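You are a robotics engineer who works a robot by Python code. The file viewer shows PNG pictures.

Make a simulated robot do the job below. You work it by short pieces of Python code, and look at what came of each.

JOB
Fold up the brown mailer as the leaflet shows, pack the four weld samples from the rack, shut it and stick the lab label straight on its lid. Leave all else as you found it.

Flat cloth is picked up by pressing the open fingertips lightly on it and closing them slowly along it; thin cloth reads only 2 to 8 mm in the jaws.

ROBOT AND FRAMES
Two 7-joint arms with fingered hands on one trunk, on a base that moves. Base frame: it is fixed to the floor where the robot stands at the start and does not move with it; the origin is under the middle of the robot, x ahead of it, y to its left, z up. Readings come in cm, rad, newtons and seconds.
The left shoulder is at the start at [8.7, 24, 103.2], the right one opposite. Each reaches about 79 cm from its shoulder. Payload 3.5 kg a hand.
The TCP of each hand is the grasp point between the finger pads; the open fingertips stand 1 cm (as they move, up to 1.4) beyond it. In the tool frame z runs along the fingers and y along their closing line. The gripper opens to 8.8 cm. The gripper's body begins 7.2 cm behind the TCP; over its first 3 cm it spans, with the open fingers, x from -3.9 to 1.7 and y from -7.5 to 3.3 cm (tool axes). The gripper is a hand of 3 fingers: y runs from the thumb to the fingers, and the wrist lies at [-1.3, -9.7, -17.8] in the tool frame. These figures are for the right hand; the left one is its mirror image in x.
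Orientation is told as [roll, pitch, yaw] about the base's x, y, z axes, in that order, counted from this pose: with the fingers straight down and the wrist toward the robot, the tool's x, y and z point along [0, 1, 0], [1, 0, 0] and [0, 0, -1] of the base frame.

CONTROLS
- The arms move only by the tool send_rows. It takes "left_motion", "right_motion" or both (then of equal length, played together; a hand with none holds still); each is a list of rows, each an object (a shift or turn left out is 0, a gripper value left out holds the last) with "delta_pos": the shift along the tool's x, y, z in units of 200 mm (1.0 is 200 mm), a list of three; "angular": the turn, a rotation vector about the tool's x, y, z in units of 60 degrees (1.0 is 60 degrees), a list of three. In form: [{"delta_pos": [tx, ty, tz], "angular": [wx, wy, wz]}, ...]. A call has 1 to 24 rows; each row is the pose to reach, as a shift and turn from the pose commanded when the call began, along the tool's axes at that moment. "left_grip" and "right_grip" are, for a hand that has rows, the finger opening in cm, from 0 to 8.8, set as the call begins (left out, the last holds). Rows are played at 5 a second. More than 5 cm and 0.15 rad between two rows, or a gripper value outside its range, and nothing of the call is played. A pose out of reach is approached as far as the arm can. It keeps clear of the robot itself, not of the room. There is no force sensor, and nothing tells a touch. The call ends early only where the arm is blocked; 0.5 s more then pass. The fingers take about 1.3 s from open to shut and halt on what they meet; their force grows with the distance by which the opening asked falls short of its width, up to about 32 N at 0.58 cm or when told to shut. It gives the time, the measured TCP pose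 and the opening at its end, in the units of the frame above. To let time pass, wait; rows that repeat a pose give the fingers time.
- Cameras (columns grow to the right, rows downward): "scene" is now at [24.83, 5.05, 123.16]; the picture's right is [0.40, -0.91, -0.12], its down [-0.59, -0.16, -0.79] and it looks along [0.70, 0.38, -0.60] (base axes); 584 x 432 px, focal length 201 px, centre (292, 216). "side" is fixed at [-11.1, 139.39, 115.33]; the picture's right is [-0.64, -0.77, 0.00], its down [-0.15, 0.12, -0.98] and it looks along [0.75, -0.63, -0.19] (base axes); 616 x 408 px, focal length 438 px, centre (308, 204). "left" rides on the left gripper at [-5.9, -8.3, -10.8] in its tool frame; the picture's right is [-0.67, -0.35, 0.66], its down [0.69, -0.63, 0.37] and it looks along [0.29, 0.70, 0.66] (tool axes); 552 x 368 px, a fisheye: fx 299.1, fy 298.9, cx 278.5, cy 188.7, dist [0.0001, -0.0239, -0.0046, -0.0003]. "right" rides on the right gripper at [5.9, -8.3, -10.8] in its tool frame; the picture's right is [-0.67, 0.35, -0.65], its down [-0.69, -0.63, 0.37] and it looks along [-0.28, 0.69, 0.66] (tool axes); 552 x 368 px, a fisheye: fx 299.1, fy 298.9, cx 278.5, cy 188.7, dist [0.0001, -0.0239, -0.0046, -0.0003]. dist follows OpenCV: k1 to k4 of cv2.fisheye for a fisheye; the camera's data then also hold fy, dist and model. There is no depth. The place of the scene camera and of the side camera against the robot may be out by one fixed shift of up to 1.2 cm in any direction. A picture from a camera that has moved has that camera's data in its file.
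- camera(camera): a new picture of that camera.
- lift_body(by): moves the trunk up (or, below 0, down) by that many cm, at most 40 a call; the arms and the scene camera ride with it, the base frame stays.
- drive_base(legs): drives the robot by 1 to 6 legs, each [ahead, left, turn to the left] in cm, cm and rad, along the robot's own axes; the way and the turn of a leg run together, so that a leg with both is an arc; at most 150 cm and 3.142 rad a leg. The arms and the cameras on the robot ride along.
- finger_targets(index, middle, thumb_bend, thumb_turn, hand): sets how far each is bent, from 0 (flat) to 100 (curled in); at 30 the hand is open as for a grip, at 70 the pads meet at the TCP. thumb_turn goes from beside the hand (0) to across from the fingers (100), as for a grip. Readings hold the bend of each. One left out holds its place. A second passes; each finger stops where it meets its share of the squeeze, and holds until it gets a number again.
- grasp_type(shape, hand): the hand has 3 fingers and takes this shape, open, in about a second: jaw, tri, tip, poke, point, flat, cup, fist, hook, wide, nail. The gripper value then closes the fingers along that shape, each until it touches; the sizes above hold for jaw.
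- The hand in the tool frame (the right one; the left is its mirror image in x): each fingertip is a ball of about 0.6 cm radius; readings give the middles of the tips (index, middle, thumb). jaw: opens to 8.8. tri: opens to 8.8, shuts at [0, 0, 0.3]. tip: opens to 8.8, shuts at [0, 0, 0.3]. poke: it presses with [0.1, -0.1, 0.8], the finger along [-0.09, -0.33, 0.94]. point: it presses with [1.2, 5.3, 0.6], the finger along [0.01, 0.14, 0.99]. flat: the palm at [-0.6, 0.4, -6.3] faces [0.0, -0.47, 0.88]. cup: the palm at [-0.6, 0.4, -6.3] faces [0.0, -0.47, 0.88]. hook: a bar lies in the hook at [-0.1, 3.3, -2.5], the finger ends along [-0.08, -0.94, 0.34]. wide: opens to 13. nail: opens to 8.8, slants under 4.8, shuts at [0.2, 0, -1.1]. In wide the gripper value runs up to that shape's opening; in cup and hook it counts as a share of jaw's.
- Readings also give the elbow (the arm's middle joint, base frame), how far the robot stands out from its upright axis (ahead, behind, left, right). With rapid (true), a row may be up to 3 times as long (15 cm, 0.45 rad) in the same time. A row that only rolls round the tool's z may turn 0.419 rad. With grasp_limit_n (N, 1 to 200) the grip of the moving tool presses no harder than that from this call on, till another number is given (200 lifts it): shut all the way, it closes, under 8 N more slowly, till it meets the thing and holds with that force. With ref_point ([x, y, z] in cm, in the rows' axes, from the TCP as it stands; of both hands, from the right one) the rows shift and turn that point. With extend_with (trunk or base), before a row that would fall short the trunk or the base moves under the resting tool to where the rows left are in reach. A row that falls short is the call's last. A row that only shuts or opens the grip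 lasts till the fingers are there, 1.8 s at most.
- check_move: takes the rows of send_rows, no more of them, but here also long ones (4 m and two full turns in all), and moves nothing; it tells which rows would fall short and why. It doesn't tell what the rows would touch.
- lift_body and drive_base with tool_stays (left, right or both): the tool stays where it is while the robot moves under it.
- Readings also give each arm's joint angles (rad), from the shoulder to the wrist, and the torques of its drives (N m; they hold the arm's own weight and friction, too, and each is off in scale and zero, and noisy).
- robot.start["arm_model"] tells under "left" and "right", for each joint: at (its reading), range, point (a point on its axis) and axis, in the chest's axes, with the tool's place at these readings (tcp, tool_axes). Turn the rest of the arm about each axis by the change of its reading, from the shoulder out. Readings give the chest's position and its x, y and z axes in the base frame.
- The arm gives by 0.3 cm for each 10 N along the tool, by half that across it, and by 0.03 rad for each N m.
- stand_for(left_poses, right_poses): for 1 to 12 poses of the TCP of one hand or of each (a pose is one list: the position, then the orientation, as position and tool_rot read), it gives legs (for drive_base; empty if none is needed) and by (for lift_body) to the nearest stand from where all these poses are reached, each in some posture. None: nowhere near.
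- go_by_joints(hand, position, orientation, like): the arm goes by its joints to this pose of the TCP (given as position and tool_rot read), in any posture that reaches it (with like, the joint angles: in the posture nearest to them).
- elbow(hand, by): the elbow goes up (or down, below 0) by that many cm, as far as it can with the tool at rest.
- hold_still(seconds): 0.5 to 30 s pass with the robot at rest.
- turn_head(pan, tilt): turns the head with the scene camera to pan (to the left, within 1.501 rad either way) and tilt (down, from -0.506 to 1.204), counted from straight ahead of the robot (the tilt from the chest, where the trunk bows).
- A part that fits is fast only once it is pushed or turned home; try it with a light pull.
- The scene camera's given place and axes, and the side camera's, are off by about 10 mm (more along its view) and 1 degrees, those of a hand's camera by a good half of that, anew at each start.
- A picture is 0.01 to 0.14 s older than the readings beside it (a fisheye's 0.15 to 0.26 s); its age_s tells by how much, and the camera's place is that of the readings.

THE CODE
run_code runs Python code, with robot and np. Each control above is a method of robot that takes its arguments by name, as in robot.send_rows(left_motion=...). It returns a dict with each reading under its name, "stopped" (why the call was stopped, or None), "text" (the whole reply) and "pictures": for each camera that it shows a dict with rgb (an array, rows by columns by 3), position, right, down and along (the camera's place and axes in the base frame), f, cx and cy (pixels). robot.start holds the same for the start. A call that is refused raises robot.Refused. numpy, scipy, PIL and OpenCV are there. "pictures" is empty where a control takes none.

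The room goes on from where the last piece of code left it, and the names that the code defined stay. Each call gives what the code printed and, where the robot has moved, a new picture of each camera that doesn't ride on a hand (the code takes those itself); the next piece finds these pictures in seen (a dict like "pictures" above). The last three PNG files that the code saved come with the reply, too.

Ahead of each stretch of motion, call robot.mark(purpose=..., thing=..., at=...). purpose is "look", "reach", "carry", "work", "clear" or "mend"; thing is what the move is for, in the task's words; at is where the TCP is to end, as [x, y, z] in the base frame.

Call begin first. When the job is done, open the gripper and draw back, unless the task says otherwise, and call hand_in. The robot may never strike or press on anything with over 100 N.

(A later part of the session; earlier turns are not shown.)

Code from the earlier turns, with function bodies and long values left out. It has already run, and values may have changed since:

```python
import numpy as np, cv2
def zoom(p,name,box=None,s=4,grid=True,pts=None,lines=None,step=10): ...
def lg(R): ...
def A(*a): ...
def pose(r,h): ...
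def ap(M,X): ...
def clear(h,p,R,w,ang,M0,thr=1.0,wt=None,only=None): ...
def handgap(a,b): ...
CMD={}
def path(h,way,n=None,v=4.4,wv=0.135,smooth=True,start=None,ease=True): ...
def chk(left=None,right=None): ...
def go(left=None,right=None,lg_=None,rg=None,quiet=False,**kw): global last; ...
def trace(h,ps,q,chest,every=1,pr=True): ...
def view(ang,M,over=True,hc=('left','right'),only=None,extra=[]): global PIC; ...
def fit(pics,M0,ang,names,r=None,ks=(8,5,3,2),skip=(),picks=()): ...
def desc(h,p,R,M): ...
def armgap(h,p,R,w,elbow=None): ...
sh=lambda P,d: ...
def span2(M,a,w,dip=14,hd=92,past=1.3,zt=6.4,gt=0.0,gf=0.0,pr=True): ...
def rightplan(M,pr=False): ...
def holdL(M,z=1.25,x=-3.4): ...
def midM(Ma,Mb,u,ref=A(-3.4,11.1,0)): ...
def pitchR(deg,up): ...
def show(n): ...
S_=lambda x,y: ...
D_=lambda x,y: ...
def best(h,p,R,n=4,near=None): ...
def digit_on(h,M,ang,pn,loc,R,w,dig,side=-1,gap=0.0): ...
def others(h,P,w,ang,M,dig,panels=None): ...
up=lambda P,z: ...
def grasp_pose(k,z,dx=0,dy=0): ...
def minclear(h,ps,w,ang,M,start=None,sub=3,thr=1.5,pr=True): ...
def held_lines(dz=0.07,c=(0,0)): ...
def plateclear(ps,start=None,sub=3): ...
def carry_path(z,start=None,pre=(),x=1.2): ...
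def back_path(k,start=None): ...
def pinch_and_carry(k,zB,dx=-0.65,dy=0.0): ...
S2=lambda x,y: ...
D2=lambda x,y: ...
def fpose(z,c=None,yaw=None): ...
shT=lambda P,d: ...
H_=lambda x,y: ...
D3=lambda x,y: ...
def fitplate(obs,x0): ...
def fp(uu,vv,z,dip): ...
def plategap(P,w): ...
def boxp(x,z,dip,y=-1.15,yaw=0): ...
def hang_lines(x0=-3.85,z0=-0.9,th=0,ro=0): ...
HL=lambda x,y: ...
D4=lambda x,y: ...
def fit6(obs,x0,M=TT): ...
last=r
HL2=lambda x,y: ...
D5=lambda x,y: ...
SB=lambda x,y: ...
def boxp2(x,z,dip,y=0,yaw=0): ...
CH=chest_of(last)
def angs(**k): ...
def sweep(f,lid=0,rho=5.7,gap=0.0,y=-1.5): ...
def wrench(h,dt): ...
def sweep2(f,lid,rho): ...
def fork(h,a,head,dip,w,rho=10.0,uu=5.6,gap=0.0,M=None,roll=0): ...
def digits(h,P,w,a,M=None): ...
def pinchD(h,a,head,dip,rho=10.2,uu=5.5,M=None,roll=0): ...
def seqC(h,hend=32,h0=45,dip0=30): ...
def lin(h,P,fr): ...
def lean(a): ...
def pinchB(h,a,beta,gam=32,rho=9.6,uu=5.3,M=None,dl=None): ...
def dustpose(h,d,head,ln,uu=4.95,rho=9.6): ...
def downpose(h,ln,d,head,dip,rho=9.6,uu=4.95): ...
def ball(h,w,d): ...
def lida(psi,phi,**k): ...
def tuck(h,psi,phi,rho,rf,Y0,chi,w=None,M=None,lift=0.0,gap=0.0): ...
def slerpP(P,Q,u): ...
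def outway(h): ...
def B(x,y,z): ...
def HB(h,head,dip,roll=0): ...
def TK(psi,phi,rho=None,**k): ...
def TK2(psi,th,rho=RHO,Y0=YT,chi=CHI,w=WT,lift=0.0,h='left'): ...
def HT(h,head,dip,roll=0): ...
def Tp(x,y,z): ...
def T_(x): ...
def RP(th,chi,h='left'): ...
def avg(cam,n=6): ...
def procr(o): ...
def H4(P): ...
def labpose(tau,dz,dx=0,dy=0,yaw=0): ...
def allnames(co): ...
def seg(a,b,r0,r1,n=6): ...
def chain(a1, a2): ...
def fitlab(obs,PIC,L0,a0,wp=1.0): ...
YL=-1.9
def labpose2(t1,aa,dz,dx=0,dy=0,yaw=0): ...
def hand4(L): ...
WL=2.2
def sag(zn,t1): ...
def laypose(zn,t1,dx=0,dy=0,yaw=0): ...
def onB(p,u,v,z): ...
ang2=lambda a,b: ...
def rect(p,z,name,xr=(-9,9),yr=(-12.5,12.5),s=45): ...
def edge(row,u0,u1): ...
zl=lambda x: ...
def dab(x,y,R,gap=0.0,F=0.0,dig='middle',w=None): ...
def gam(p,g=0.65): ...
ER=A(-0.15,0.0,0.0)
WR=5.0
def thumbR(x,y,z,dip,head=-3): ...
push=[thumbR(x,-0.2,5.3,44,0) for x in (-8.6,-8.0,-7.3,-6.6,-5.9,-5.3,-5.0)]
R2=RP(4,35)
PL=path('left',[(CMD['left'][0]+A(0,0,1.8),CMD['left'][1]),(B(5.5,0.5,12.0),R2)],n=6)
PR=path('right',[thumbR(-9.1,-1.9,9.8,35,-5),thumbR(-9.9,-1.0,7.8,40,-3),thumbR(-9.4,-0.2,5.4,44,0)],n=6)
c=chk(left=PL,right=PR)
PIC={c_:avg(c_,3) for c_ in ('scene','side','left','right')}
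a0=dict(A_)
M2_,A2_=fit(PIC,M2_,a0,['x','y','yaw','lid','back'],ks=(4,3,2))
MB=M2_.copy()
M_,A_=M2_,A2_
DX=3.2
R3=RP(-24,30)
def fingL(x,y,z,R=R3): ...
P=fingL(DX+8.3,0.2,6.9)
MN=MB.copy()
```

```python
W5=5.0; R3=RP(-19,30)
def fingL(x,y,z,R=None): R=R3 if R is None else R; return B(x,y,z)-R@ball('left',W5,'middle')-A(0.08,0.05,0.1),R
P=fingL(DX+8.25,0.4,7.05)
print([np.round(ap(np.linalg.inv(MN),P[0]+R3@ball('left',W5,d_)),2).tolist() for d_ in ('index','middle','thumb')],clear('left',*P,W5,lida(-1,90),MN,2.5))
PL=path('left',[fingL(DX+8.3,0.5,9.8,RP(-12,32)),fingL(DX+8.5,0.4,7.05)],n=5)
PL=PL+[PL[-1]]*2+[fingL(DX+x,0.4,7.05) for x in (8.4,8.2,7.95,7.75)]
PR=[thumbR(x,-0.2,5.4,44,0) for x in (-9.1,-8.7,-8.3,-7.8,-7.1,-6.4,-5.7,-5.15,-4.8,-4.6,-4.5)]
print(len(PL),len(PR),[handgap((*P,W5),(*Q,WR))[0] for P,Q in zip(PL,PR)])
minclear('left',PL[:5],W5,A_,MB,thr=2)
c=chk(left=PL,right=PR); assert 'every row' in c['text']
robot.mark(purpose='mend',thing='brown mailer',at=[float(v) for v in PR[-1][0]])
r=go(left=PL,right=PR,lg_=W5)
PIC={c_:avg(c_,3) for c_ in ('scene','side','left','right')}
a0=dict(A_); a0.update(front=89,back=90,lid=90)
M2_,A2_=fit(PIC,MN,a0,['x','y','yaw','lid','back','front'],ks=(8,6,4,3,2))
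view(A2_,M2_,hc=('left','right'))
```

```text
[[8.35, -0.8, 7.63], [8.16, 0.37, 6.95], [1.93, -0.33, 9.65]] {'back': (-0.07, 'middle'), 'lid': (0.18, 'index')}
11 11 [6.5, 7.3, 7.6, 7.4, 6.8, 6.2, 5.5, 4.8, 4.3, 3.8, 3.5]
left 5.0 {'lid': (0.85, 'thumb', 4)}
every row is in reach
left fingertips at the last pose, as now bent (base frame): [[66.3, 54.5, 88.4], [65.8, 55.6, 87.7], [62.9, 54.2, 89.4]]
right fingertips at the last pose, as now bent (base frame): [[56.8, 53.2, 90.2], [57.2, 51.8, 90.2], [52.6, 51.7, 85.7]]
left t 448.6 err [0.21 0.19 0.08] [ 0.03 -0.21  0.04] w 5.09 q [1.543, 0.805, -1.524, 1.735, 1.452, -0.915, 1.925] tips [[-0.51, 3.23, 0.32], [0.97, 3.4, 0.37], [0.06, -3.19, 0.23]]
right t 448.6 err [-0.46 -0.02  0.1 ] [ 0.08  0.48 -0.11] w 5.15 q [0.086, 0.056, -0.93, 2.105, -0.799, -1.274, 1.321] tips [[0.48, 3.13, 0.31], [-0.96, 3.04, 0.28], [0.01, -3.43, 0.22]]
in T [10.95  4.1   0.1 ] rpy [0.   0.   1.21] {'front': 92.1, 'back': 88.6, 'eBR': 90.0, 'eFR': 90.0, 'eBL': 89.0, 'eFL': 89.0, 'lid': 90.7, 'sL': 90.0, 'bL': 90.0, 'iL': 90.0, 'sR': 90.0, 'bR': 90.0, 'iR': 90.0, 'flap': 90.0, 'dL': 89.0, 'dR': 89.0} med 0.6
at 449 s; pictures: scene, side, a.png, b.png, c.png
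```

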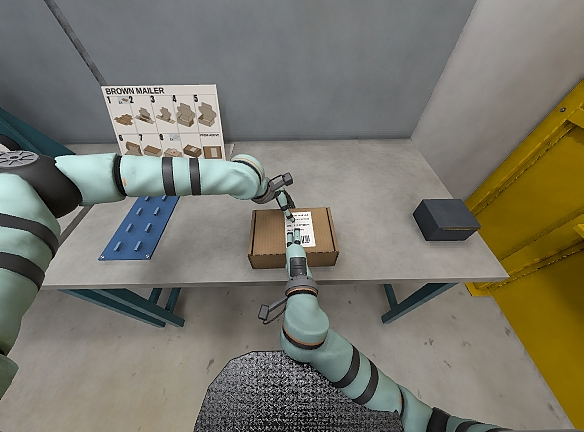

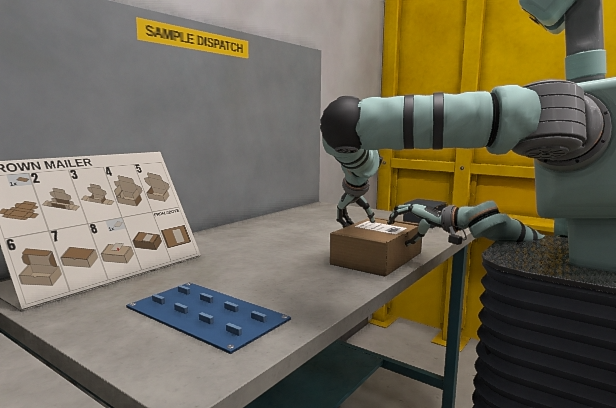

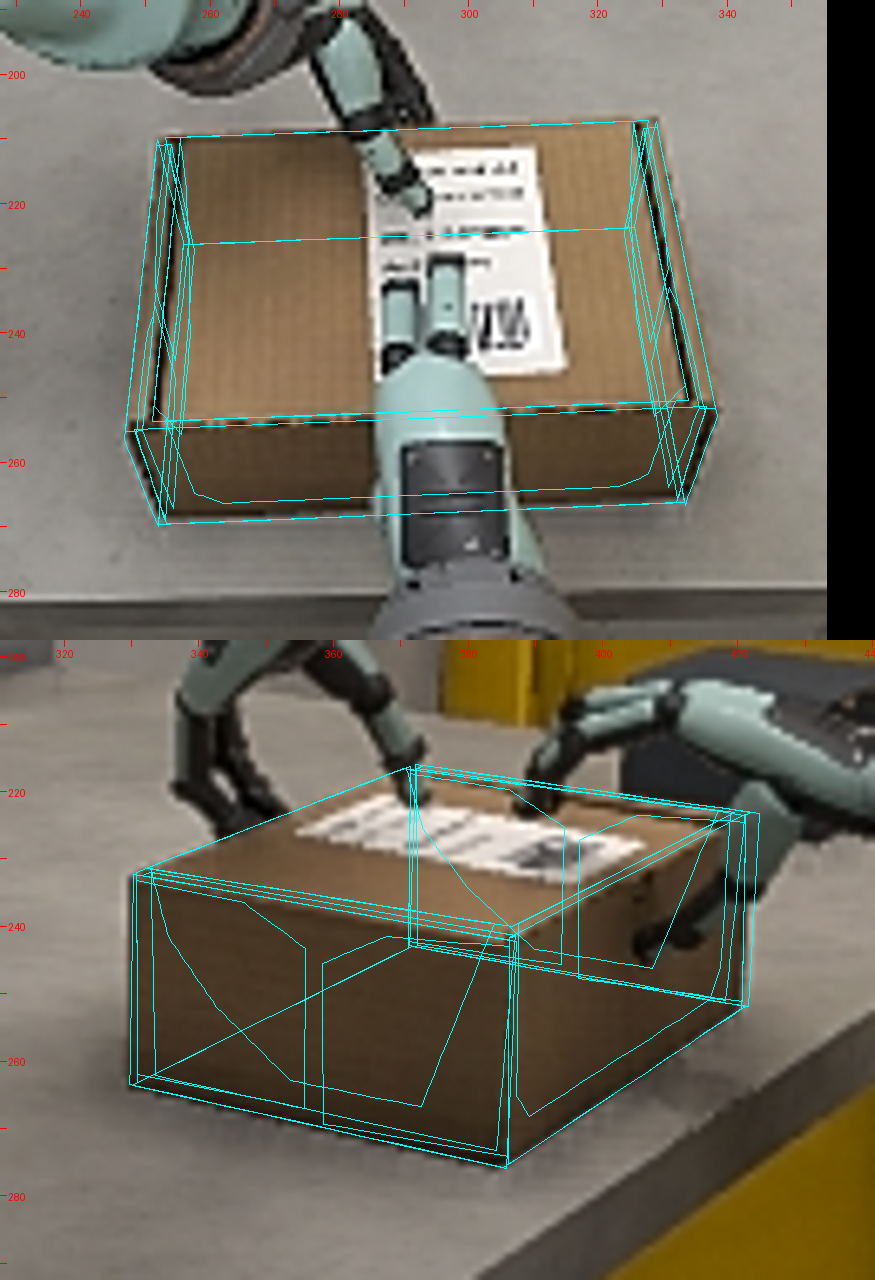

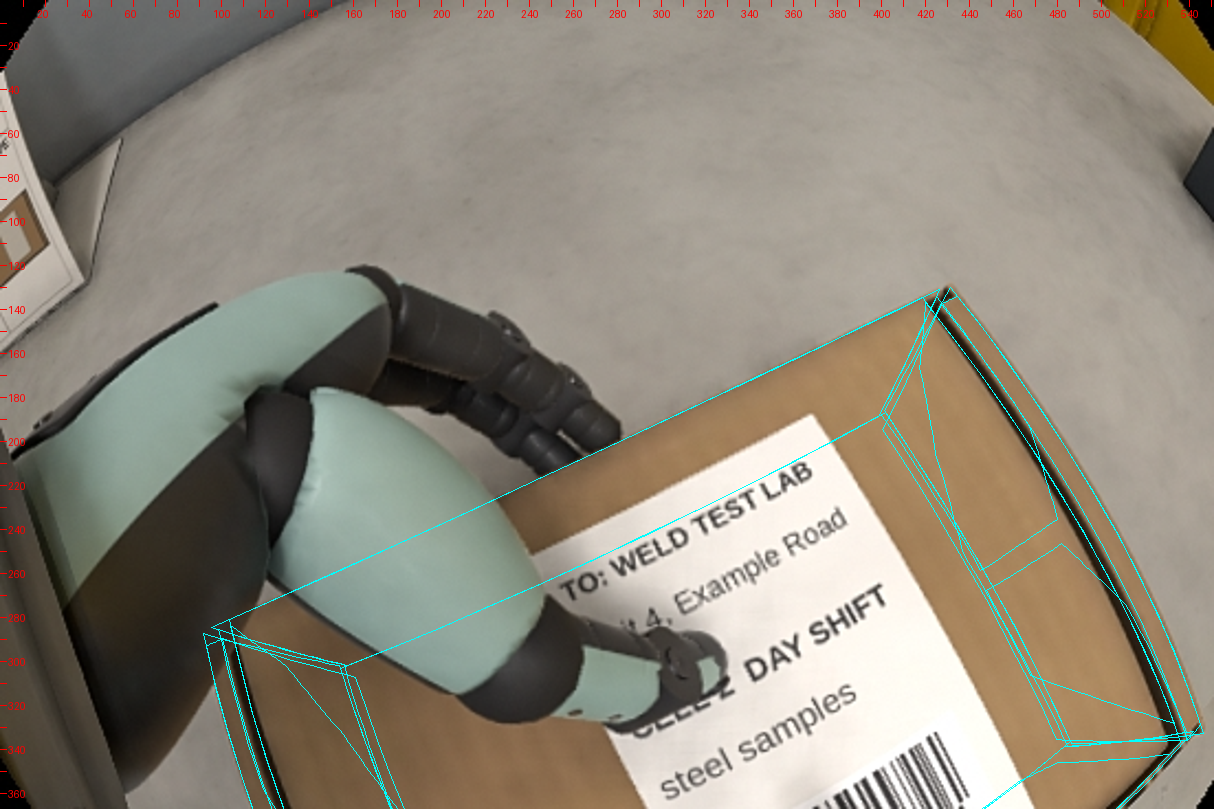

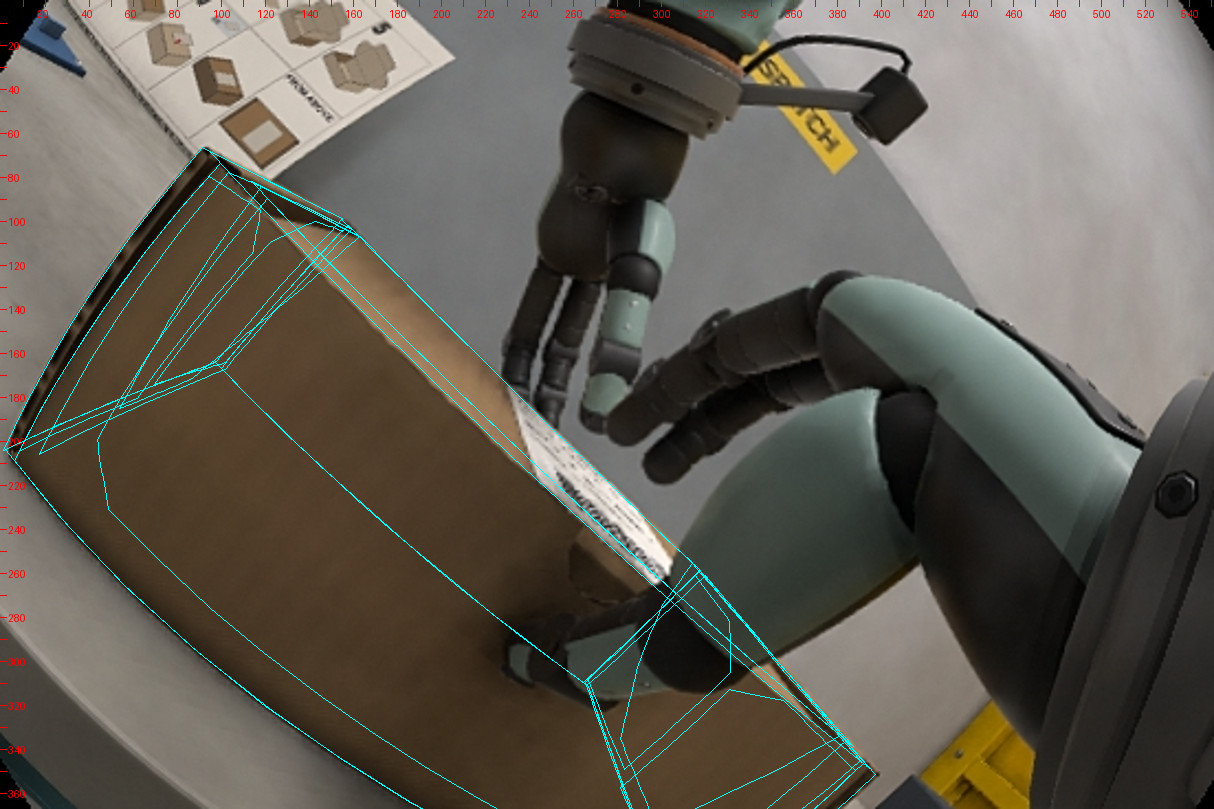

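```python
MBold=MB.copy(); MB=M2_.copy(); MBi=np.linalg.inv(MB); ML=MB; M_,A_=M2_,A2_
P0=CMD['right']
Rr2=HT('right',5,28,80)
wayR=[sh(P0,(-0.8,-0.2,0.6)),sh(P0,(-1.6,-2.0,3.2)),(Tp(4.6,-6,13.5),slerpP(P0,(P0[0],Rr2),0.6)[1]),(Tp(7.2,-15,14.5),Rr2),(Tp(8.0,-23,15.0),Rr2)]
PR=path('right',wayR,n=12)
minclear('right',PR[1:],8.8,A_,MB,start=PR[0],thr=2.5)
print([round(float(np.ravel(armgap('right',*P,8.8))[0]),1) for P in PR[-4:]])
EL=A(0.08,0.06,0.12)
zs=lambda x:8.03-(4.1-x)*0.025
def dab2(xm,y,gap,chi=32):
    from scipy.optimize import brentq
    def f(th):
        R=MBi[:3,:3]@RP(th,chi); d=R@(ball('left',WL,'thumb')-ball('left',WL,'middle')); return d[2]-0.025*d[0]
    R=RP(brentq(f,-10,25),chi); mid=(ball('left',WL,'thumb')+ball('left',WL,'middle'))/2
    return B(xm,y,zs(xm)+0.6+gap)-R@mid-EL,R
Q0=CMD['left']
PL=[sh(Q0,(-0.1,0,0)),sh(Q0,(-0.15,0,0))]+path('left',[sh(Q0,(0.7,0,0.8)),sh(Q0,(0.3,0,3.0)),(B(1.8,-1.0,11.6),dab2(0,0,0)[1]),dab2(-1.7,YL,1.3)],n=10,start=sh(Q0,(-0.15,0,0)))
print([handgap((*P,W5),(*Q,8.8))[0] for P,Q in zip(PL,PR)])
minclear('left',PL[3:],W5,A_,MB,start=PL[2],thr=2)
c=chk(left=PL,right=PR)
print([np.round(ap(MBi,dab2(-1.7,YL,0)[0]+EL+PL[-1][1]@ball('left',WL,d_)),2).tolist() for d_ in ('index','middle','thumb')])
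```

```text
right 8.8 {'front': (1.52, 'thumb', 4), 'flap': (1.79, 'thumb', 4), 'lid': (1.68, 'thumb', 4), 'sR': (1.16, 'thumb', 4), 'bR': (1.38, 'thumb', 4), 'iR': (1.48, 'thumb', 4), 'eFR': (1.73, 'thumb', 4), 'dR': (2.27, 'thumb', 4)}
[21.3, 18.6, 15.9, 14.6]
[3.6, 5.2, 7.5, 8.3, 10.5, 12.6, 14.2, 16.1, 17.3, 17.2, 17.5, 17.8]
left 5.0 {'back': (0.17, 'middle', 0), 'lid': (0.17, 'middle', 0), 'front': (1.98, 'thumb', 8), 'flap': (1.71, 'thumb', 8)}
every row is in reach
left fingertips at the last pose, as now bent (base frame): [[61.7, 51.3, 90.9], [61.7, 52.5, 90.2], [55.5, 50.2, 89.7]]
right fingertips at the last pose, as now bent (base frame): [[64.5, 27.0, 97.7], [64.9, 25.6, 97.4], [61.4, 26.6, 92.0]]
[[0.19, -2.71, 9.25], [0.31, -1.54, 8.54], [-3.71, -2.26, 8.43]]
at 449 s; pictures: scene, side
```

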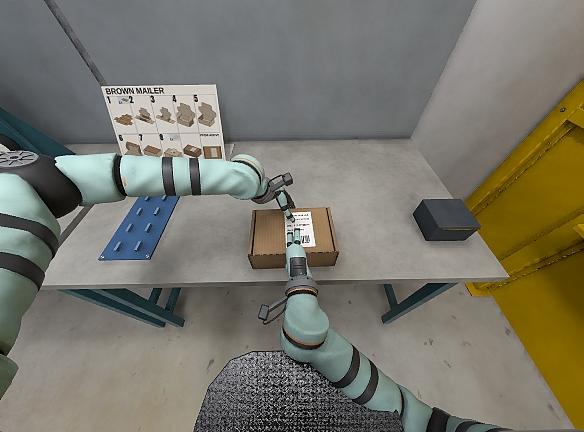

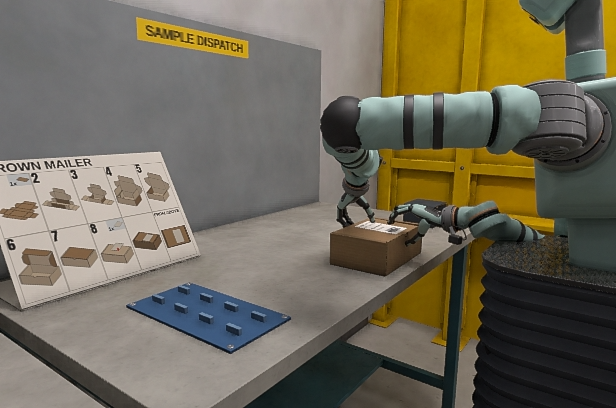

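```python
wayR=[sh(P0,(-0.9,-0.2,0.6)),sh(P0,(-1.9,-1.6,3.6)),(Tp(3.8,-5,14.8),slerpP(P0,(P0[0],Rr2),0.6)[1]),(Tp(6.8,-14,15.6),Rr2),(Tp(8.0,-23,15.5),Rr2)]
PR=path('right',wayR,n=12)
minclear('right',PR[1:],8.8,A_,MB,start=PR[0],thr=2.5)
PL=[sh(Q0,(-0.1,0,0)),sh(Q0,(-0.15,0,0))]+path('left',[sh(Q0,(0.9,0,0.6)),sh(Q0,(0.7,0,3.0)),(B(1.5,0.5,12.2),dab2(0,0,0)[1])],n=10,start=sh(Q0,(-0.15,0,0)))
minclear('left',PL[4:],W5,A_,MB,start=PL[3],thr=2)
c=chk(left=PL,right=PR); assert 'every row' in c['text']
robot.mark(purpose='clear',thing='brown mailer',at=[float(v) for v in PR[-1][0]])
r=go(left=PL,right=PR,rg=8.8)
PIC={c_:avg(c_,3) for c_ in ('scene','side','left','right')}
M2_,A2_=fit(PIC,M_,A_,['x','y','yaw','lid','back','front'],ks=(6,4,3,2))
MB=M2_.copy(); MBi=np.linalg.inv(MB); ML=MB; M_,A_=M2_,A2_
view(A2_,M2_,hc=('left',))
im=rect(PIC['scene'],(8.15,7.85),'c.png')
```

```text
right 8.8 {'front': (1.86, 'thumb', 0), 'flap': (2.12, 'thumb', 0)}
left 5.0 {'back': (1.3, 'middle', 0), 'lid': (1.3, 'middle', 0)}
every row is in reach
left fingertips at the last pose, as now bent (base frame): [[64.3, 54.7, 92.9], [64.3, 55.9, 92.2], [58.0, 53.6, 91.8]]
right fingertips at the last pose, as now bent (base frame): [[64.5, 27.0, 98.2], [64.9, 25.6, 97.9], [61.4, 26.6, 92.5]]
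left t 452.2 err [ 0.02 -0.03  0.18] [-0.07  0.17 -0.34] w 4.86 q [1.415, 0.909, -1.475, 2.18, 0.681, -1.211, 2.492] tips [[-0.53, 2.94, 0.32], [1.03, 3.12, 0.38], [0.06, -3.19, 0.23]]
right t 452.2 err [-0.28 -0.07 -0.08] [ 0.28 -0.23 -0.21] w 8.36 q [-0.202, 0.778, -0.276, 2.423, -0.803, -0.799, 1.861] tips [[0.54, 4.89, 0.18], [-0.93, 4.96, 0.26], [0.01, -5.0, 0.07]]
in T [10.43  4.03  0.1 ] rpy [0.   0.   1.92] {'front': 91.6, 'back': 91.8, 'eBR': 90.0, 'eFR': 90.0, 'eBL': 89.0, 'eFL': 89.0, 'lid': 86.7, 'sL': 90.0, 'bL': 90.0, 'iL': 90.0, 'sR': 90.0, 'bR': 90.0, 'iR': 90.0, 'flap': 90.0, 'dL': 89.0, 'dR': 89.0} med 0.72
at 452 s; pictures: scene, side, a.png, b.png, c.png
```

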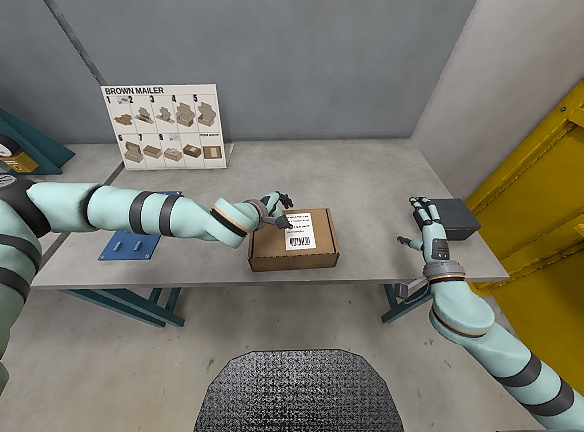

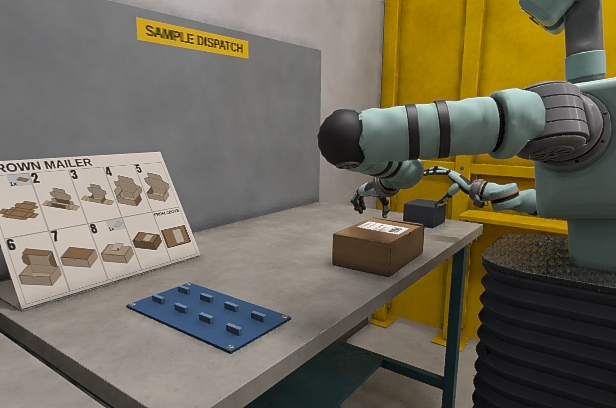

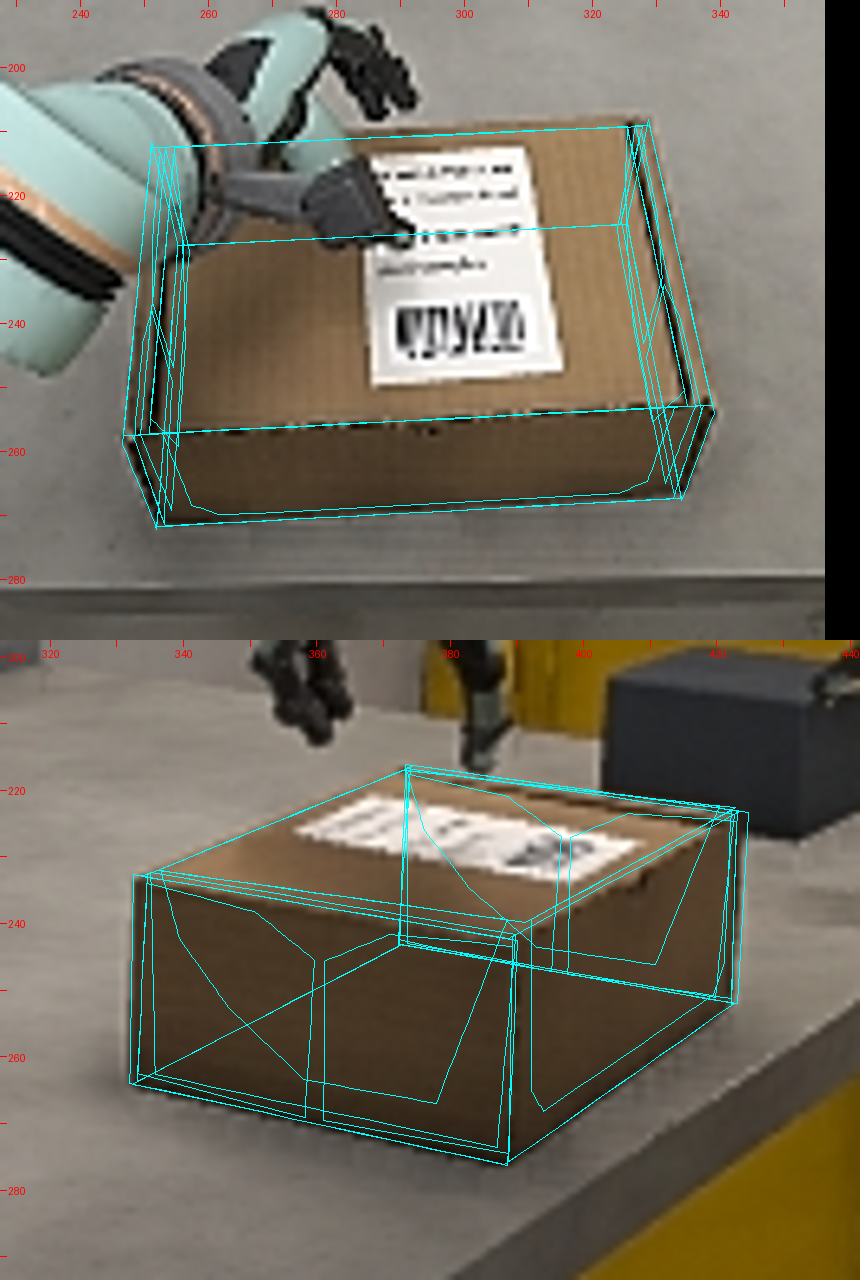

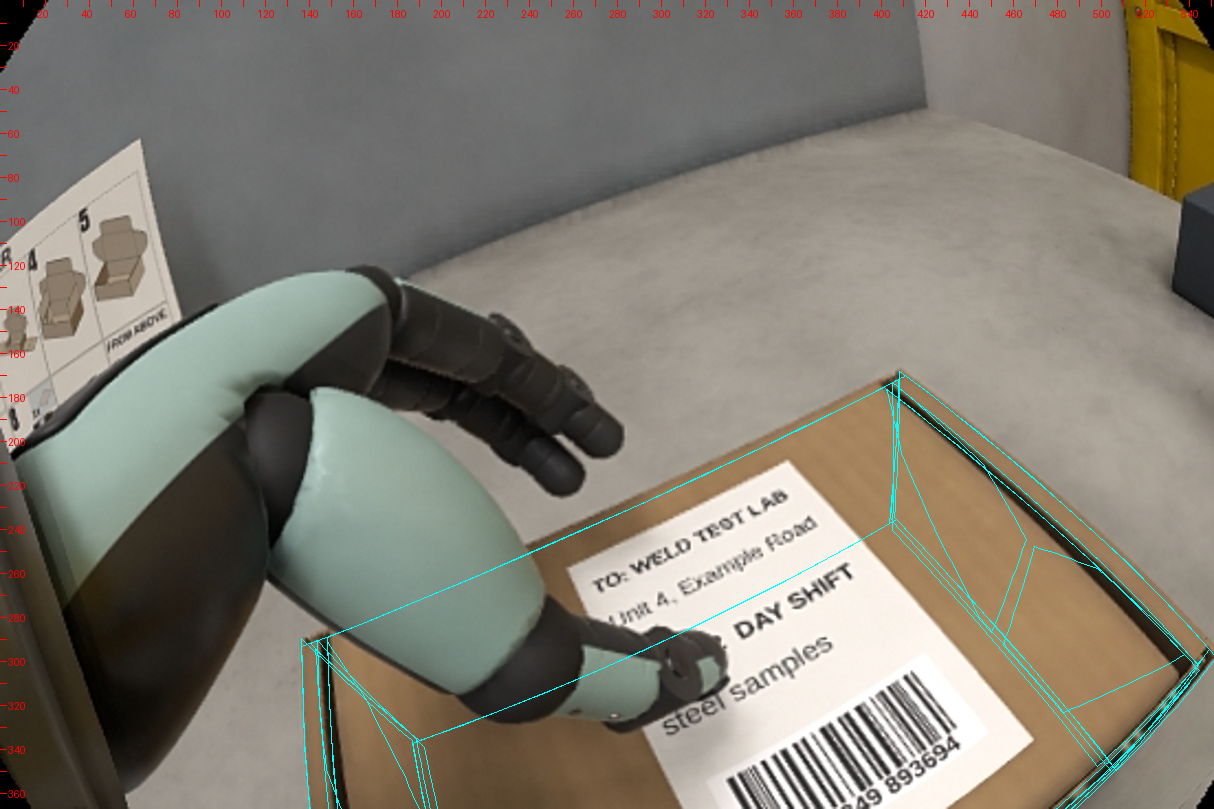

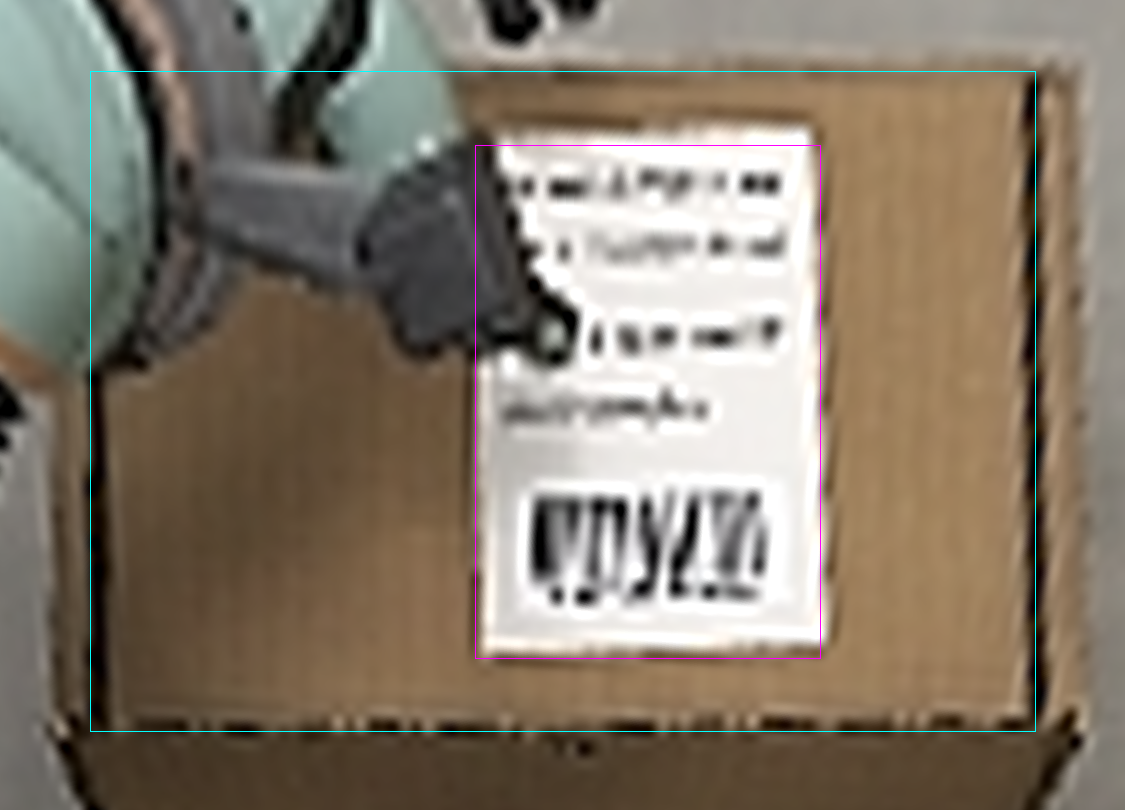

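```python
PL=path('left',[dab2(-0.6,-1.0,2.2),dab2(-1.6,YL,0.7)],n=4)+[dab2(-1.6,YL,0.0),dab2(-1.6,YL,-0.45)]
c=chk(left=PL); assert 'every row' in c['text']
robot.mark(purpose='work',thing='lab label',at=[float(v) for v in PL[-1][0]])
r=go(left=PL,lg_=WL)
p_,R_=pose(last,'left'); print([np.round(ap(MBi,p_+R_@(A(*t)+A(0,s_*0.26,0))),2).tolist() for t,s_ in zip(last['left_fingertips'],(1,1,-1))],last['left_joint torques'])
PIC={c_:avg(c_,2) for c_ in ('scene','side','left','right')}
zoom(gam(PIC['side']),'a.png',(325,195,435,285),10)
zoom(PIC['left'],'b.png',(150,100,480,368),3.5)
```

```text
every row is in reach
left fingertips at the last pose, as now bent (base frame): [[61.2, 51.1, 89.1], [61.1, 52.4, 88.3], [55.2, 50.0, 88.0]]
left t 453.9 err [-0.07 -0.02  0.44] [-0.02 -0.24  0.15] w 2.18 q [1.321, 0.766, -1.504, 2.197, 0.6, -1.408, 2.628] tips [[-0.49, 1.69, 0.27], [0.94, 1.5, 0.23], [-0.02, -1.53, 0.22]]
[[0.13, -2.71, 9.16], [0.05, -1.48, 8.41], [-3.54, -2.3, 8.39]] [6.02, 2.24, -0.01, 0.42, 1.21, 0.24, -0.2]
at 454 s; pictures: scene, side, a.png, b.png
```

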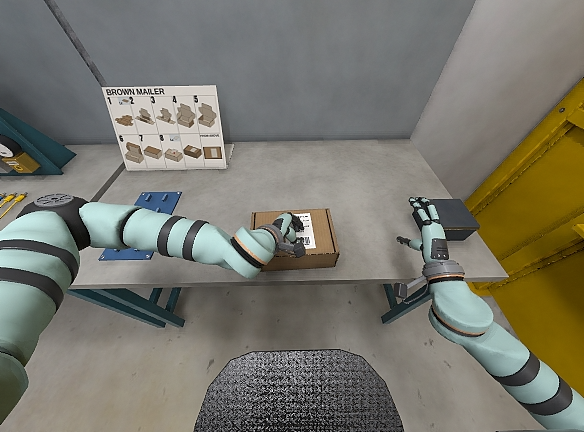

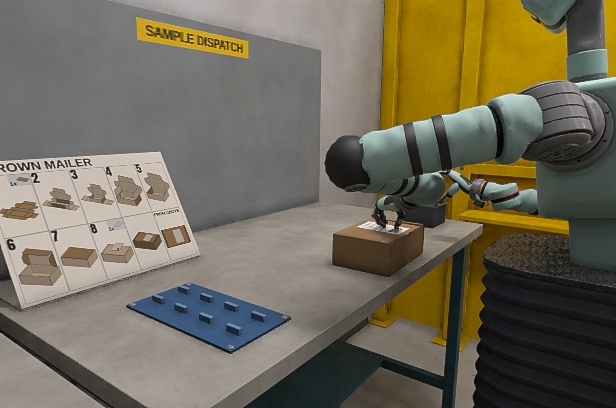

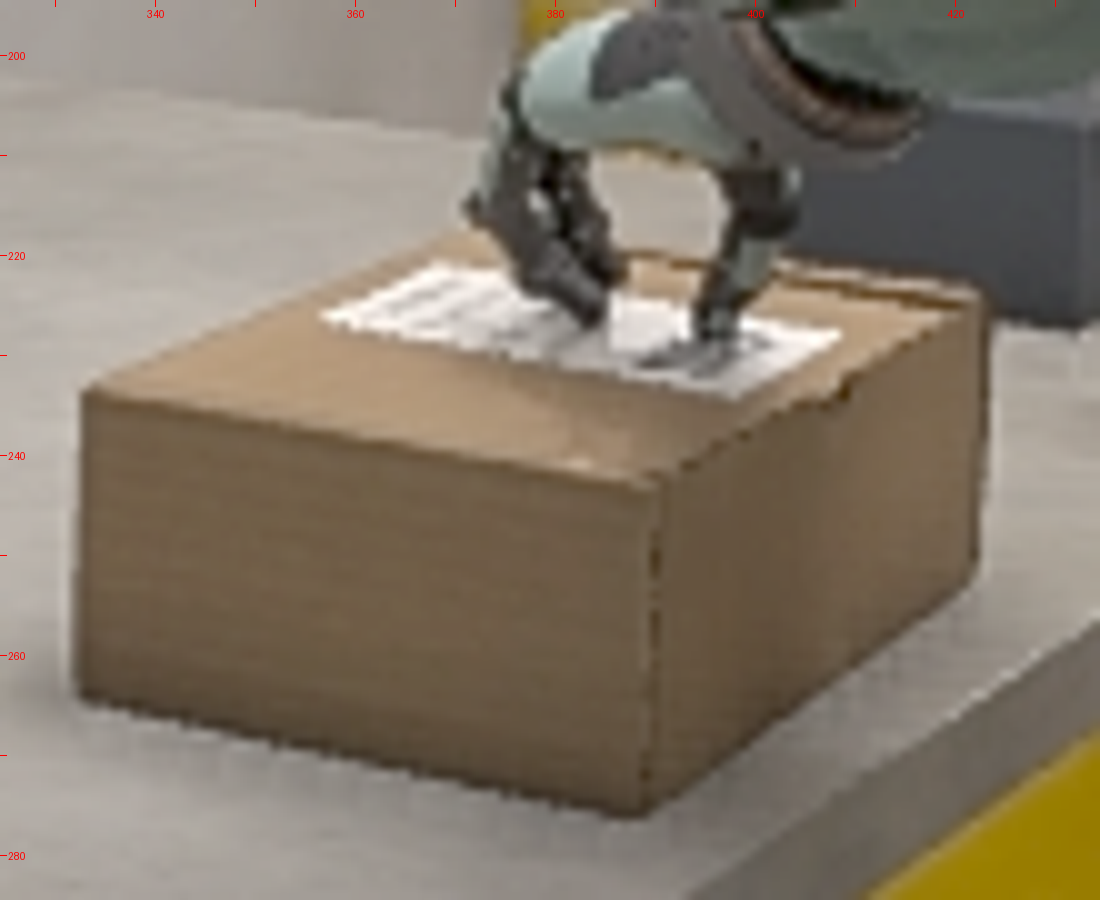

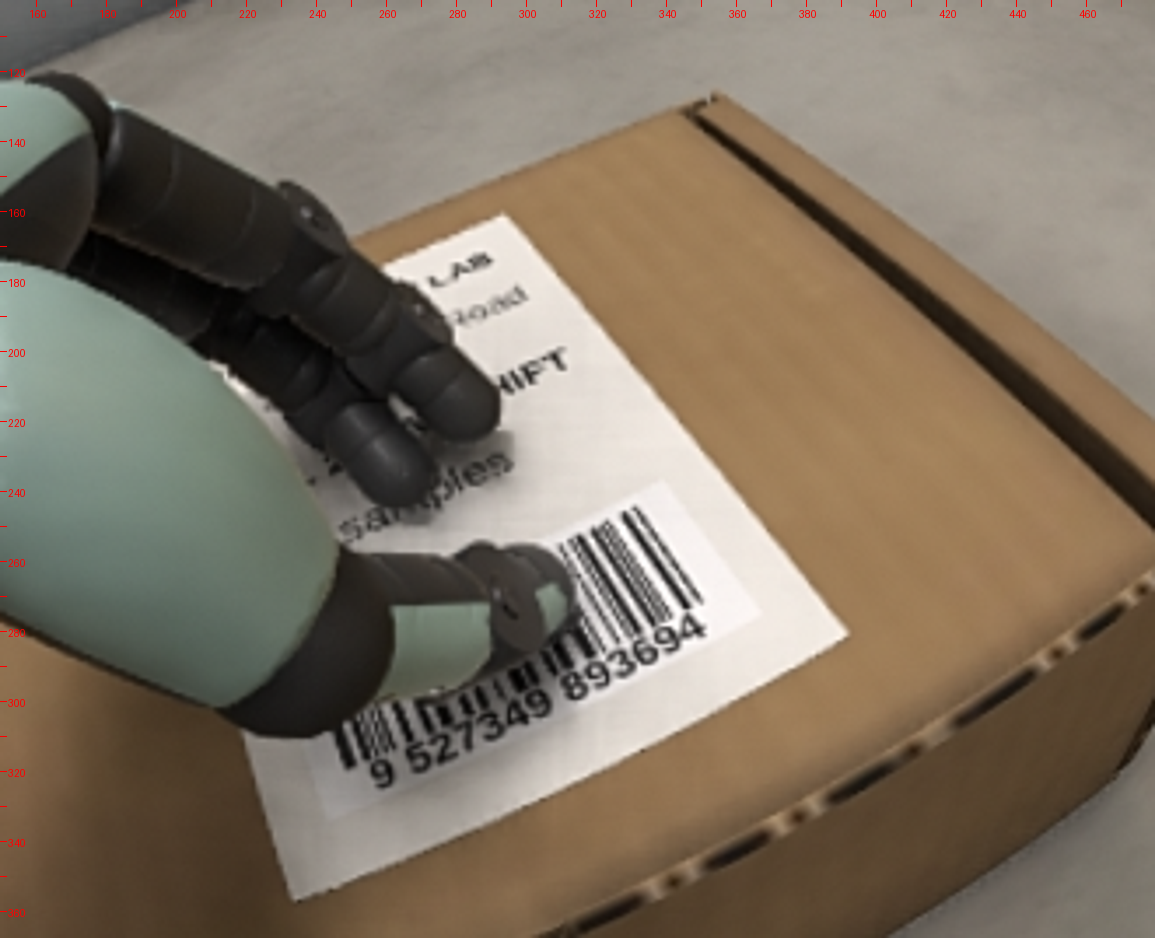

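```python
spots=[(-1.6,YL),(-2.0,YL-2.3),(2.4,YL-2.3),(2.4,YL+2.2),(-2.0,YL+2.2)]
PL=[]
for (x0,y0),(x1,y1) in zip(spots[:-1],spots[1:]):
    PL+=[dab2(x0,y0,0.55),dab2((x0+x1)/2,(y0+y1)/2,0.95),dab2(x1,y1,0.55),dab2(x1,y1,-0.45),dab2(x1,y1,-0.55)]
c=chk(left=PL); assert 'every row' in c['text']
Q=PL[-1]
PX=path('left',[(Q[0]+A(0,0,2.5),Q[1]),(B(-1.0,6,14.5),RP(6,42)),(B(0.5,15,17.5),RP(3,52)),(B(1.0,22,18.0),RP(2,56))],start=Q,n=9)
minclear('left',PX[1:],8.8,A_,MB,start=PX[0],thr=2.5)
trace('left',PL+PX,np.array(last['left_joint angles']),CH,every=7)
robot.mark(purpose='work',thing='lab label',at=[float(v) for v in PL[-1][0]])
r=go(left=PL)
p_,R_=pose(last,'left'); print([np.round(ap(MBi,p_+R_@(A(*t)+A(0,s_*0.26,0))),2).tolist() for t,s_ in zip(last['left_fingertips'],(1,1,-1))],last['left_joint torques'])
c=chk(left=PX)
```

```text
every row is in reach
left fingertips at the last pose, as now bent (base frame): [[59.0, 52.8, 88.8], [58.5, 54.0, 88.1], [55.8, 52.3, 88.2]]
left 8.8 {'front': (1.32, 'thumb', 0), 'lid': (0.95, 'thumb', 0), 'flap': (0.98, 'thumb', 0)}
    0 e 0.0 0.00 [ 1.12  0.73 -1.28  2.2   0.64 -1.47  2.42] m 0.31 elb [-3. 41. 23.] wr [-3. 12. 22.]
    7 e 0.0 0.00 [ 0.72  0.36 -0.75  2.01  0.61 -1.53  1.78] m 0.50 elb [-10.  34.  11.] wr [ 1. 10. 22.]
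    14 e 0.0 0.00 [ 0.57  0.39 -0.62  2.08  0.63 -1.48  1.6 ] m 0.44 elb [-14.  36.   9.] wr [ 1. 14. 21.]
    21 e 0.0 0.00 [ 0.48  0.33 -0.51  2.29  0.75 -1.7   1.62] m 0.22 elb [-16.  35.   7.] wr [-3. 16. 25.]
    28 e 0.0 0.00 [ 0.21  0.83  0.13  2.14  1.67 -1.18  1.12] m 0.38 elb [-24.  50.  14.] wr [ 0. 41. 27.]
left t 458.2 err [0.02 0.04 0.74] [-0.03 -0.42  0.02] w 2.34 q [1.304, 0.845, -1.508, 2.26, 0.572, -1.388, 2.62] tips [[-0.49, 1.69, 0.27], [0.94, 1.8, 0.33], [-0.2, -1.75, 0.17]]
[[-0.17, -0.48, 9.35], [0.06, 0.7, 8.57], [-4.07, -0.19, 8.67]] [4.32, 1.98, -1.12, 1.46, 1.56, 0.76, -0.18]
every row is in reach
left fingertips at the last pose, as now bent (base frame): [[56.2, 74.8, 98.6], [56.1, 75.6, 97.4], [52.8, 74.2, 98.2]]
at 458 s; pictures: scene, side
```

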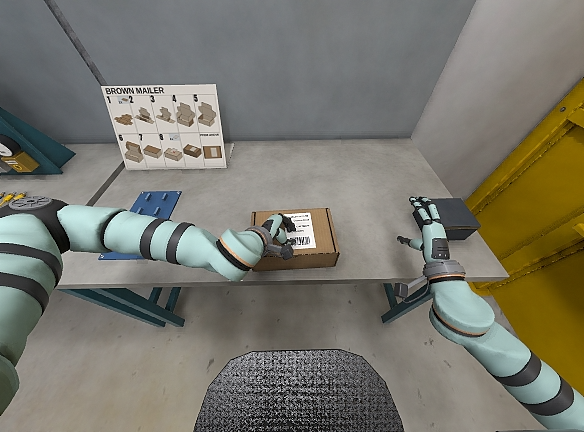

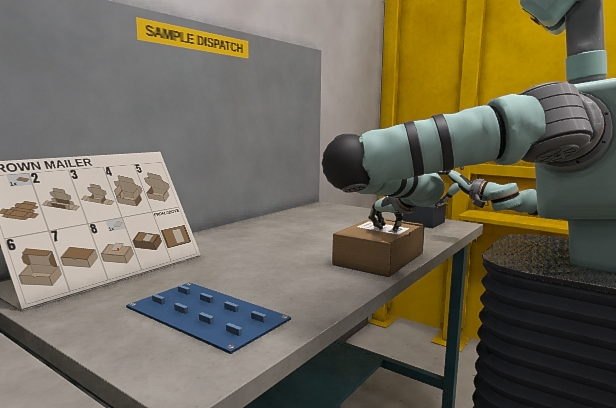

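```python
Q=CMD['left']
p1=[(Q[0]+A(0,0,1.0),Q[1]),(Q[0]+A(0,0.1,2.6),Q[1])]
PX=path('left',[(B(-1.0,6,14.8),RP(6,42)),(B(0.5,15,17.5),RP(3,52)),(B(1.0,22,18.0),RP(2,56))],start=p1[-1],n=7)
robot.mark(purpose='clear',thing='lab label',at=[float(v) for v in PX[-1][0]])
r=go(left=p1)
r=go(left=PX,lg_=8.8)
PIC={c_:avg(c_,5) for c_ in ('scene','side','left','right')}
M2_,A2_=fit(PIC,M_,A_,['x','y','yaw','lid','back','front'],ks=(6,4,3,2))
MB=M2_.copy(); MBi=np.linalg.inv(MB); ML=MB; M_,A_=M2_,A2_
im=rect(PIC['scene'],(8.15,7.85),'a.png')
zoom(gam(PIC['left'],0.85),'b.png',(200,100,552,368),3.4)
zoom(gam(PIC['side']),'c.png',(325,195,435,285),10)
```

```text
left t 459.2 err [0.03 0.02 0.05] [-0.11  0.09  0.21] w 2.13 q [1.339, 0.867, -1.471, 2.295, 0.658, -1.412, 2.609] tips [[-0.49, 1.69, 0.27], [1.03, 1.67, 0.47], [0.02, -1.76, 0.15]]
left t 461.7 err [-0.02 -0.01  0.09] [ 0.02  0.   -0.01] w 8.13 q [1.056, 1.728, -1.286, 2.192, 0.321, 0.038, 2.302] tips [[-0.51, 4.91, 0.22], [0.98, 5.0, 0.36], [-0.01, -5.0, 0.13]]
in T [10.44  4.02  0.1 ] rpy [0.   0.   2.19] {'front': 90.3, 'back': 91.6, 'eBR': 90.0, 'eFR': 90.0, 'eBL': 89.0, 'eFL': 89.0, 'lid': 87.5, 'sL': 90.0, 'bL': 90.0, 'iL': 90.0, 'sR': 90.0, 'bR': 90.0, 'iR': 90.0, 'flap': 90.0, 'dL': 89.0, 'dR': 89.0} med 0.65
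at 468 s; pictures: scene, side, a.png, b.png, c.png
```

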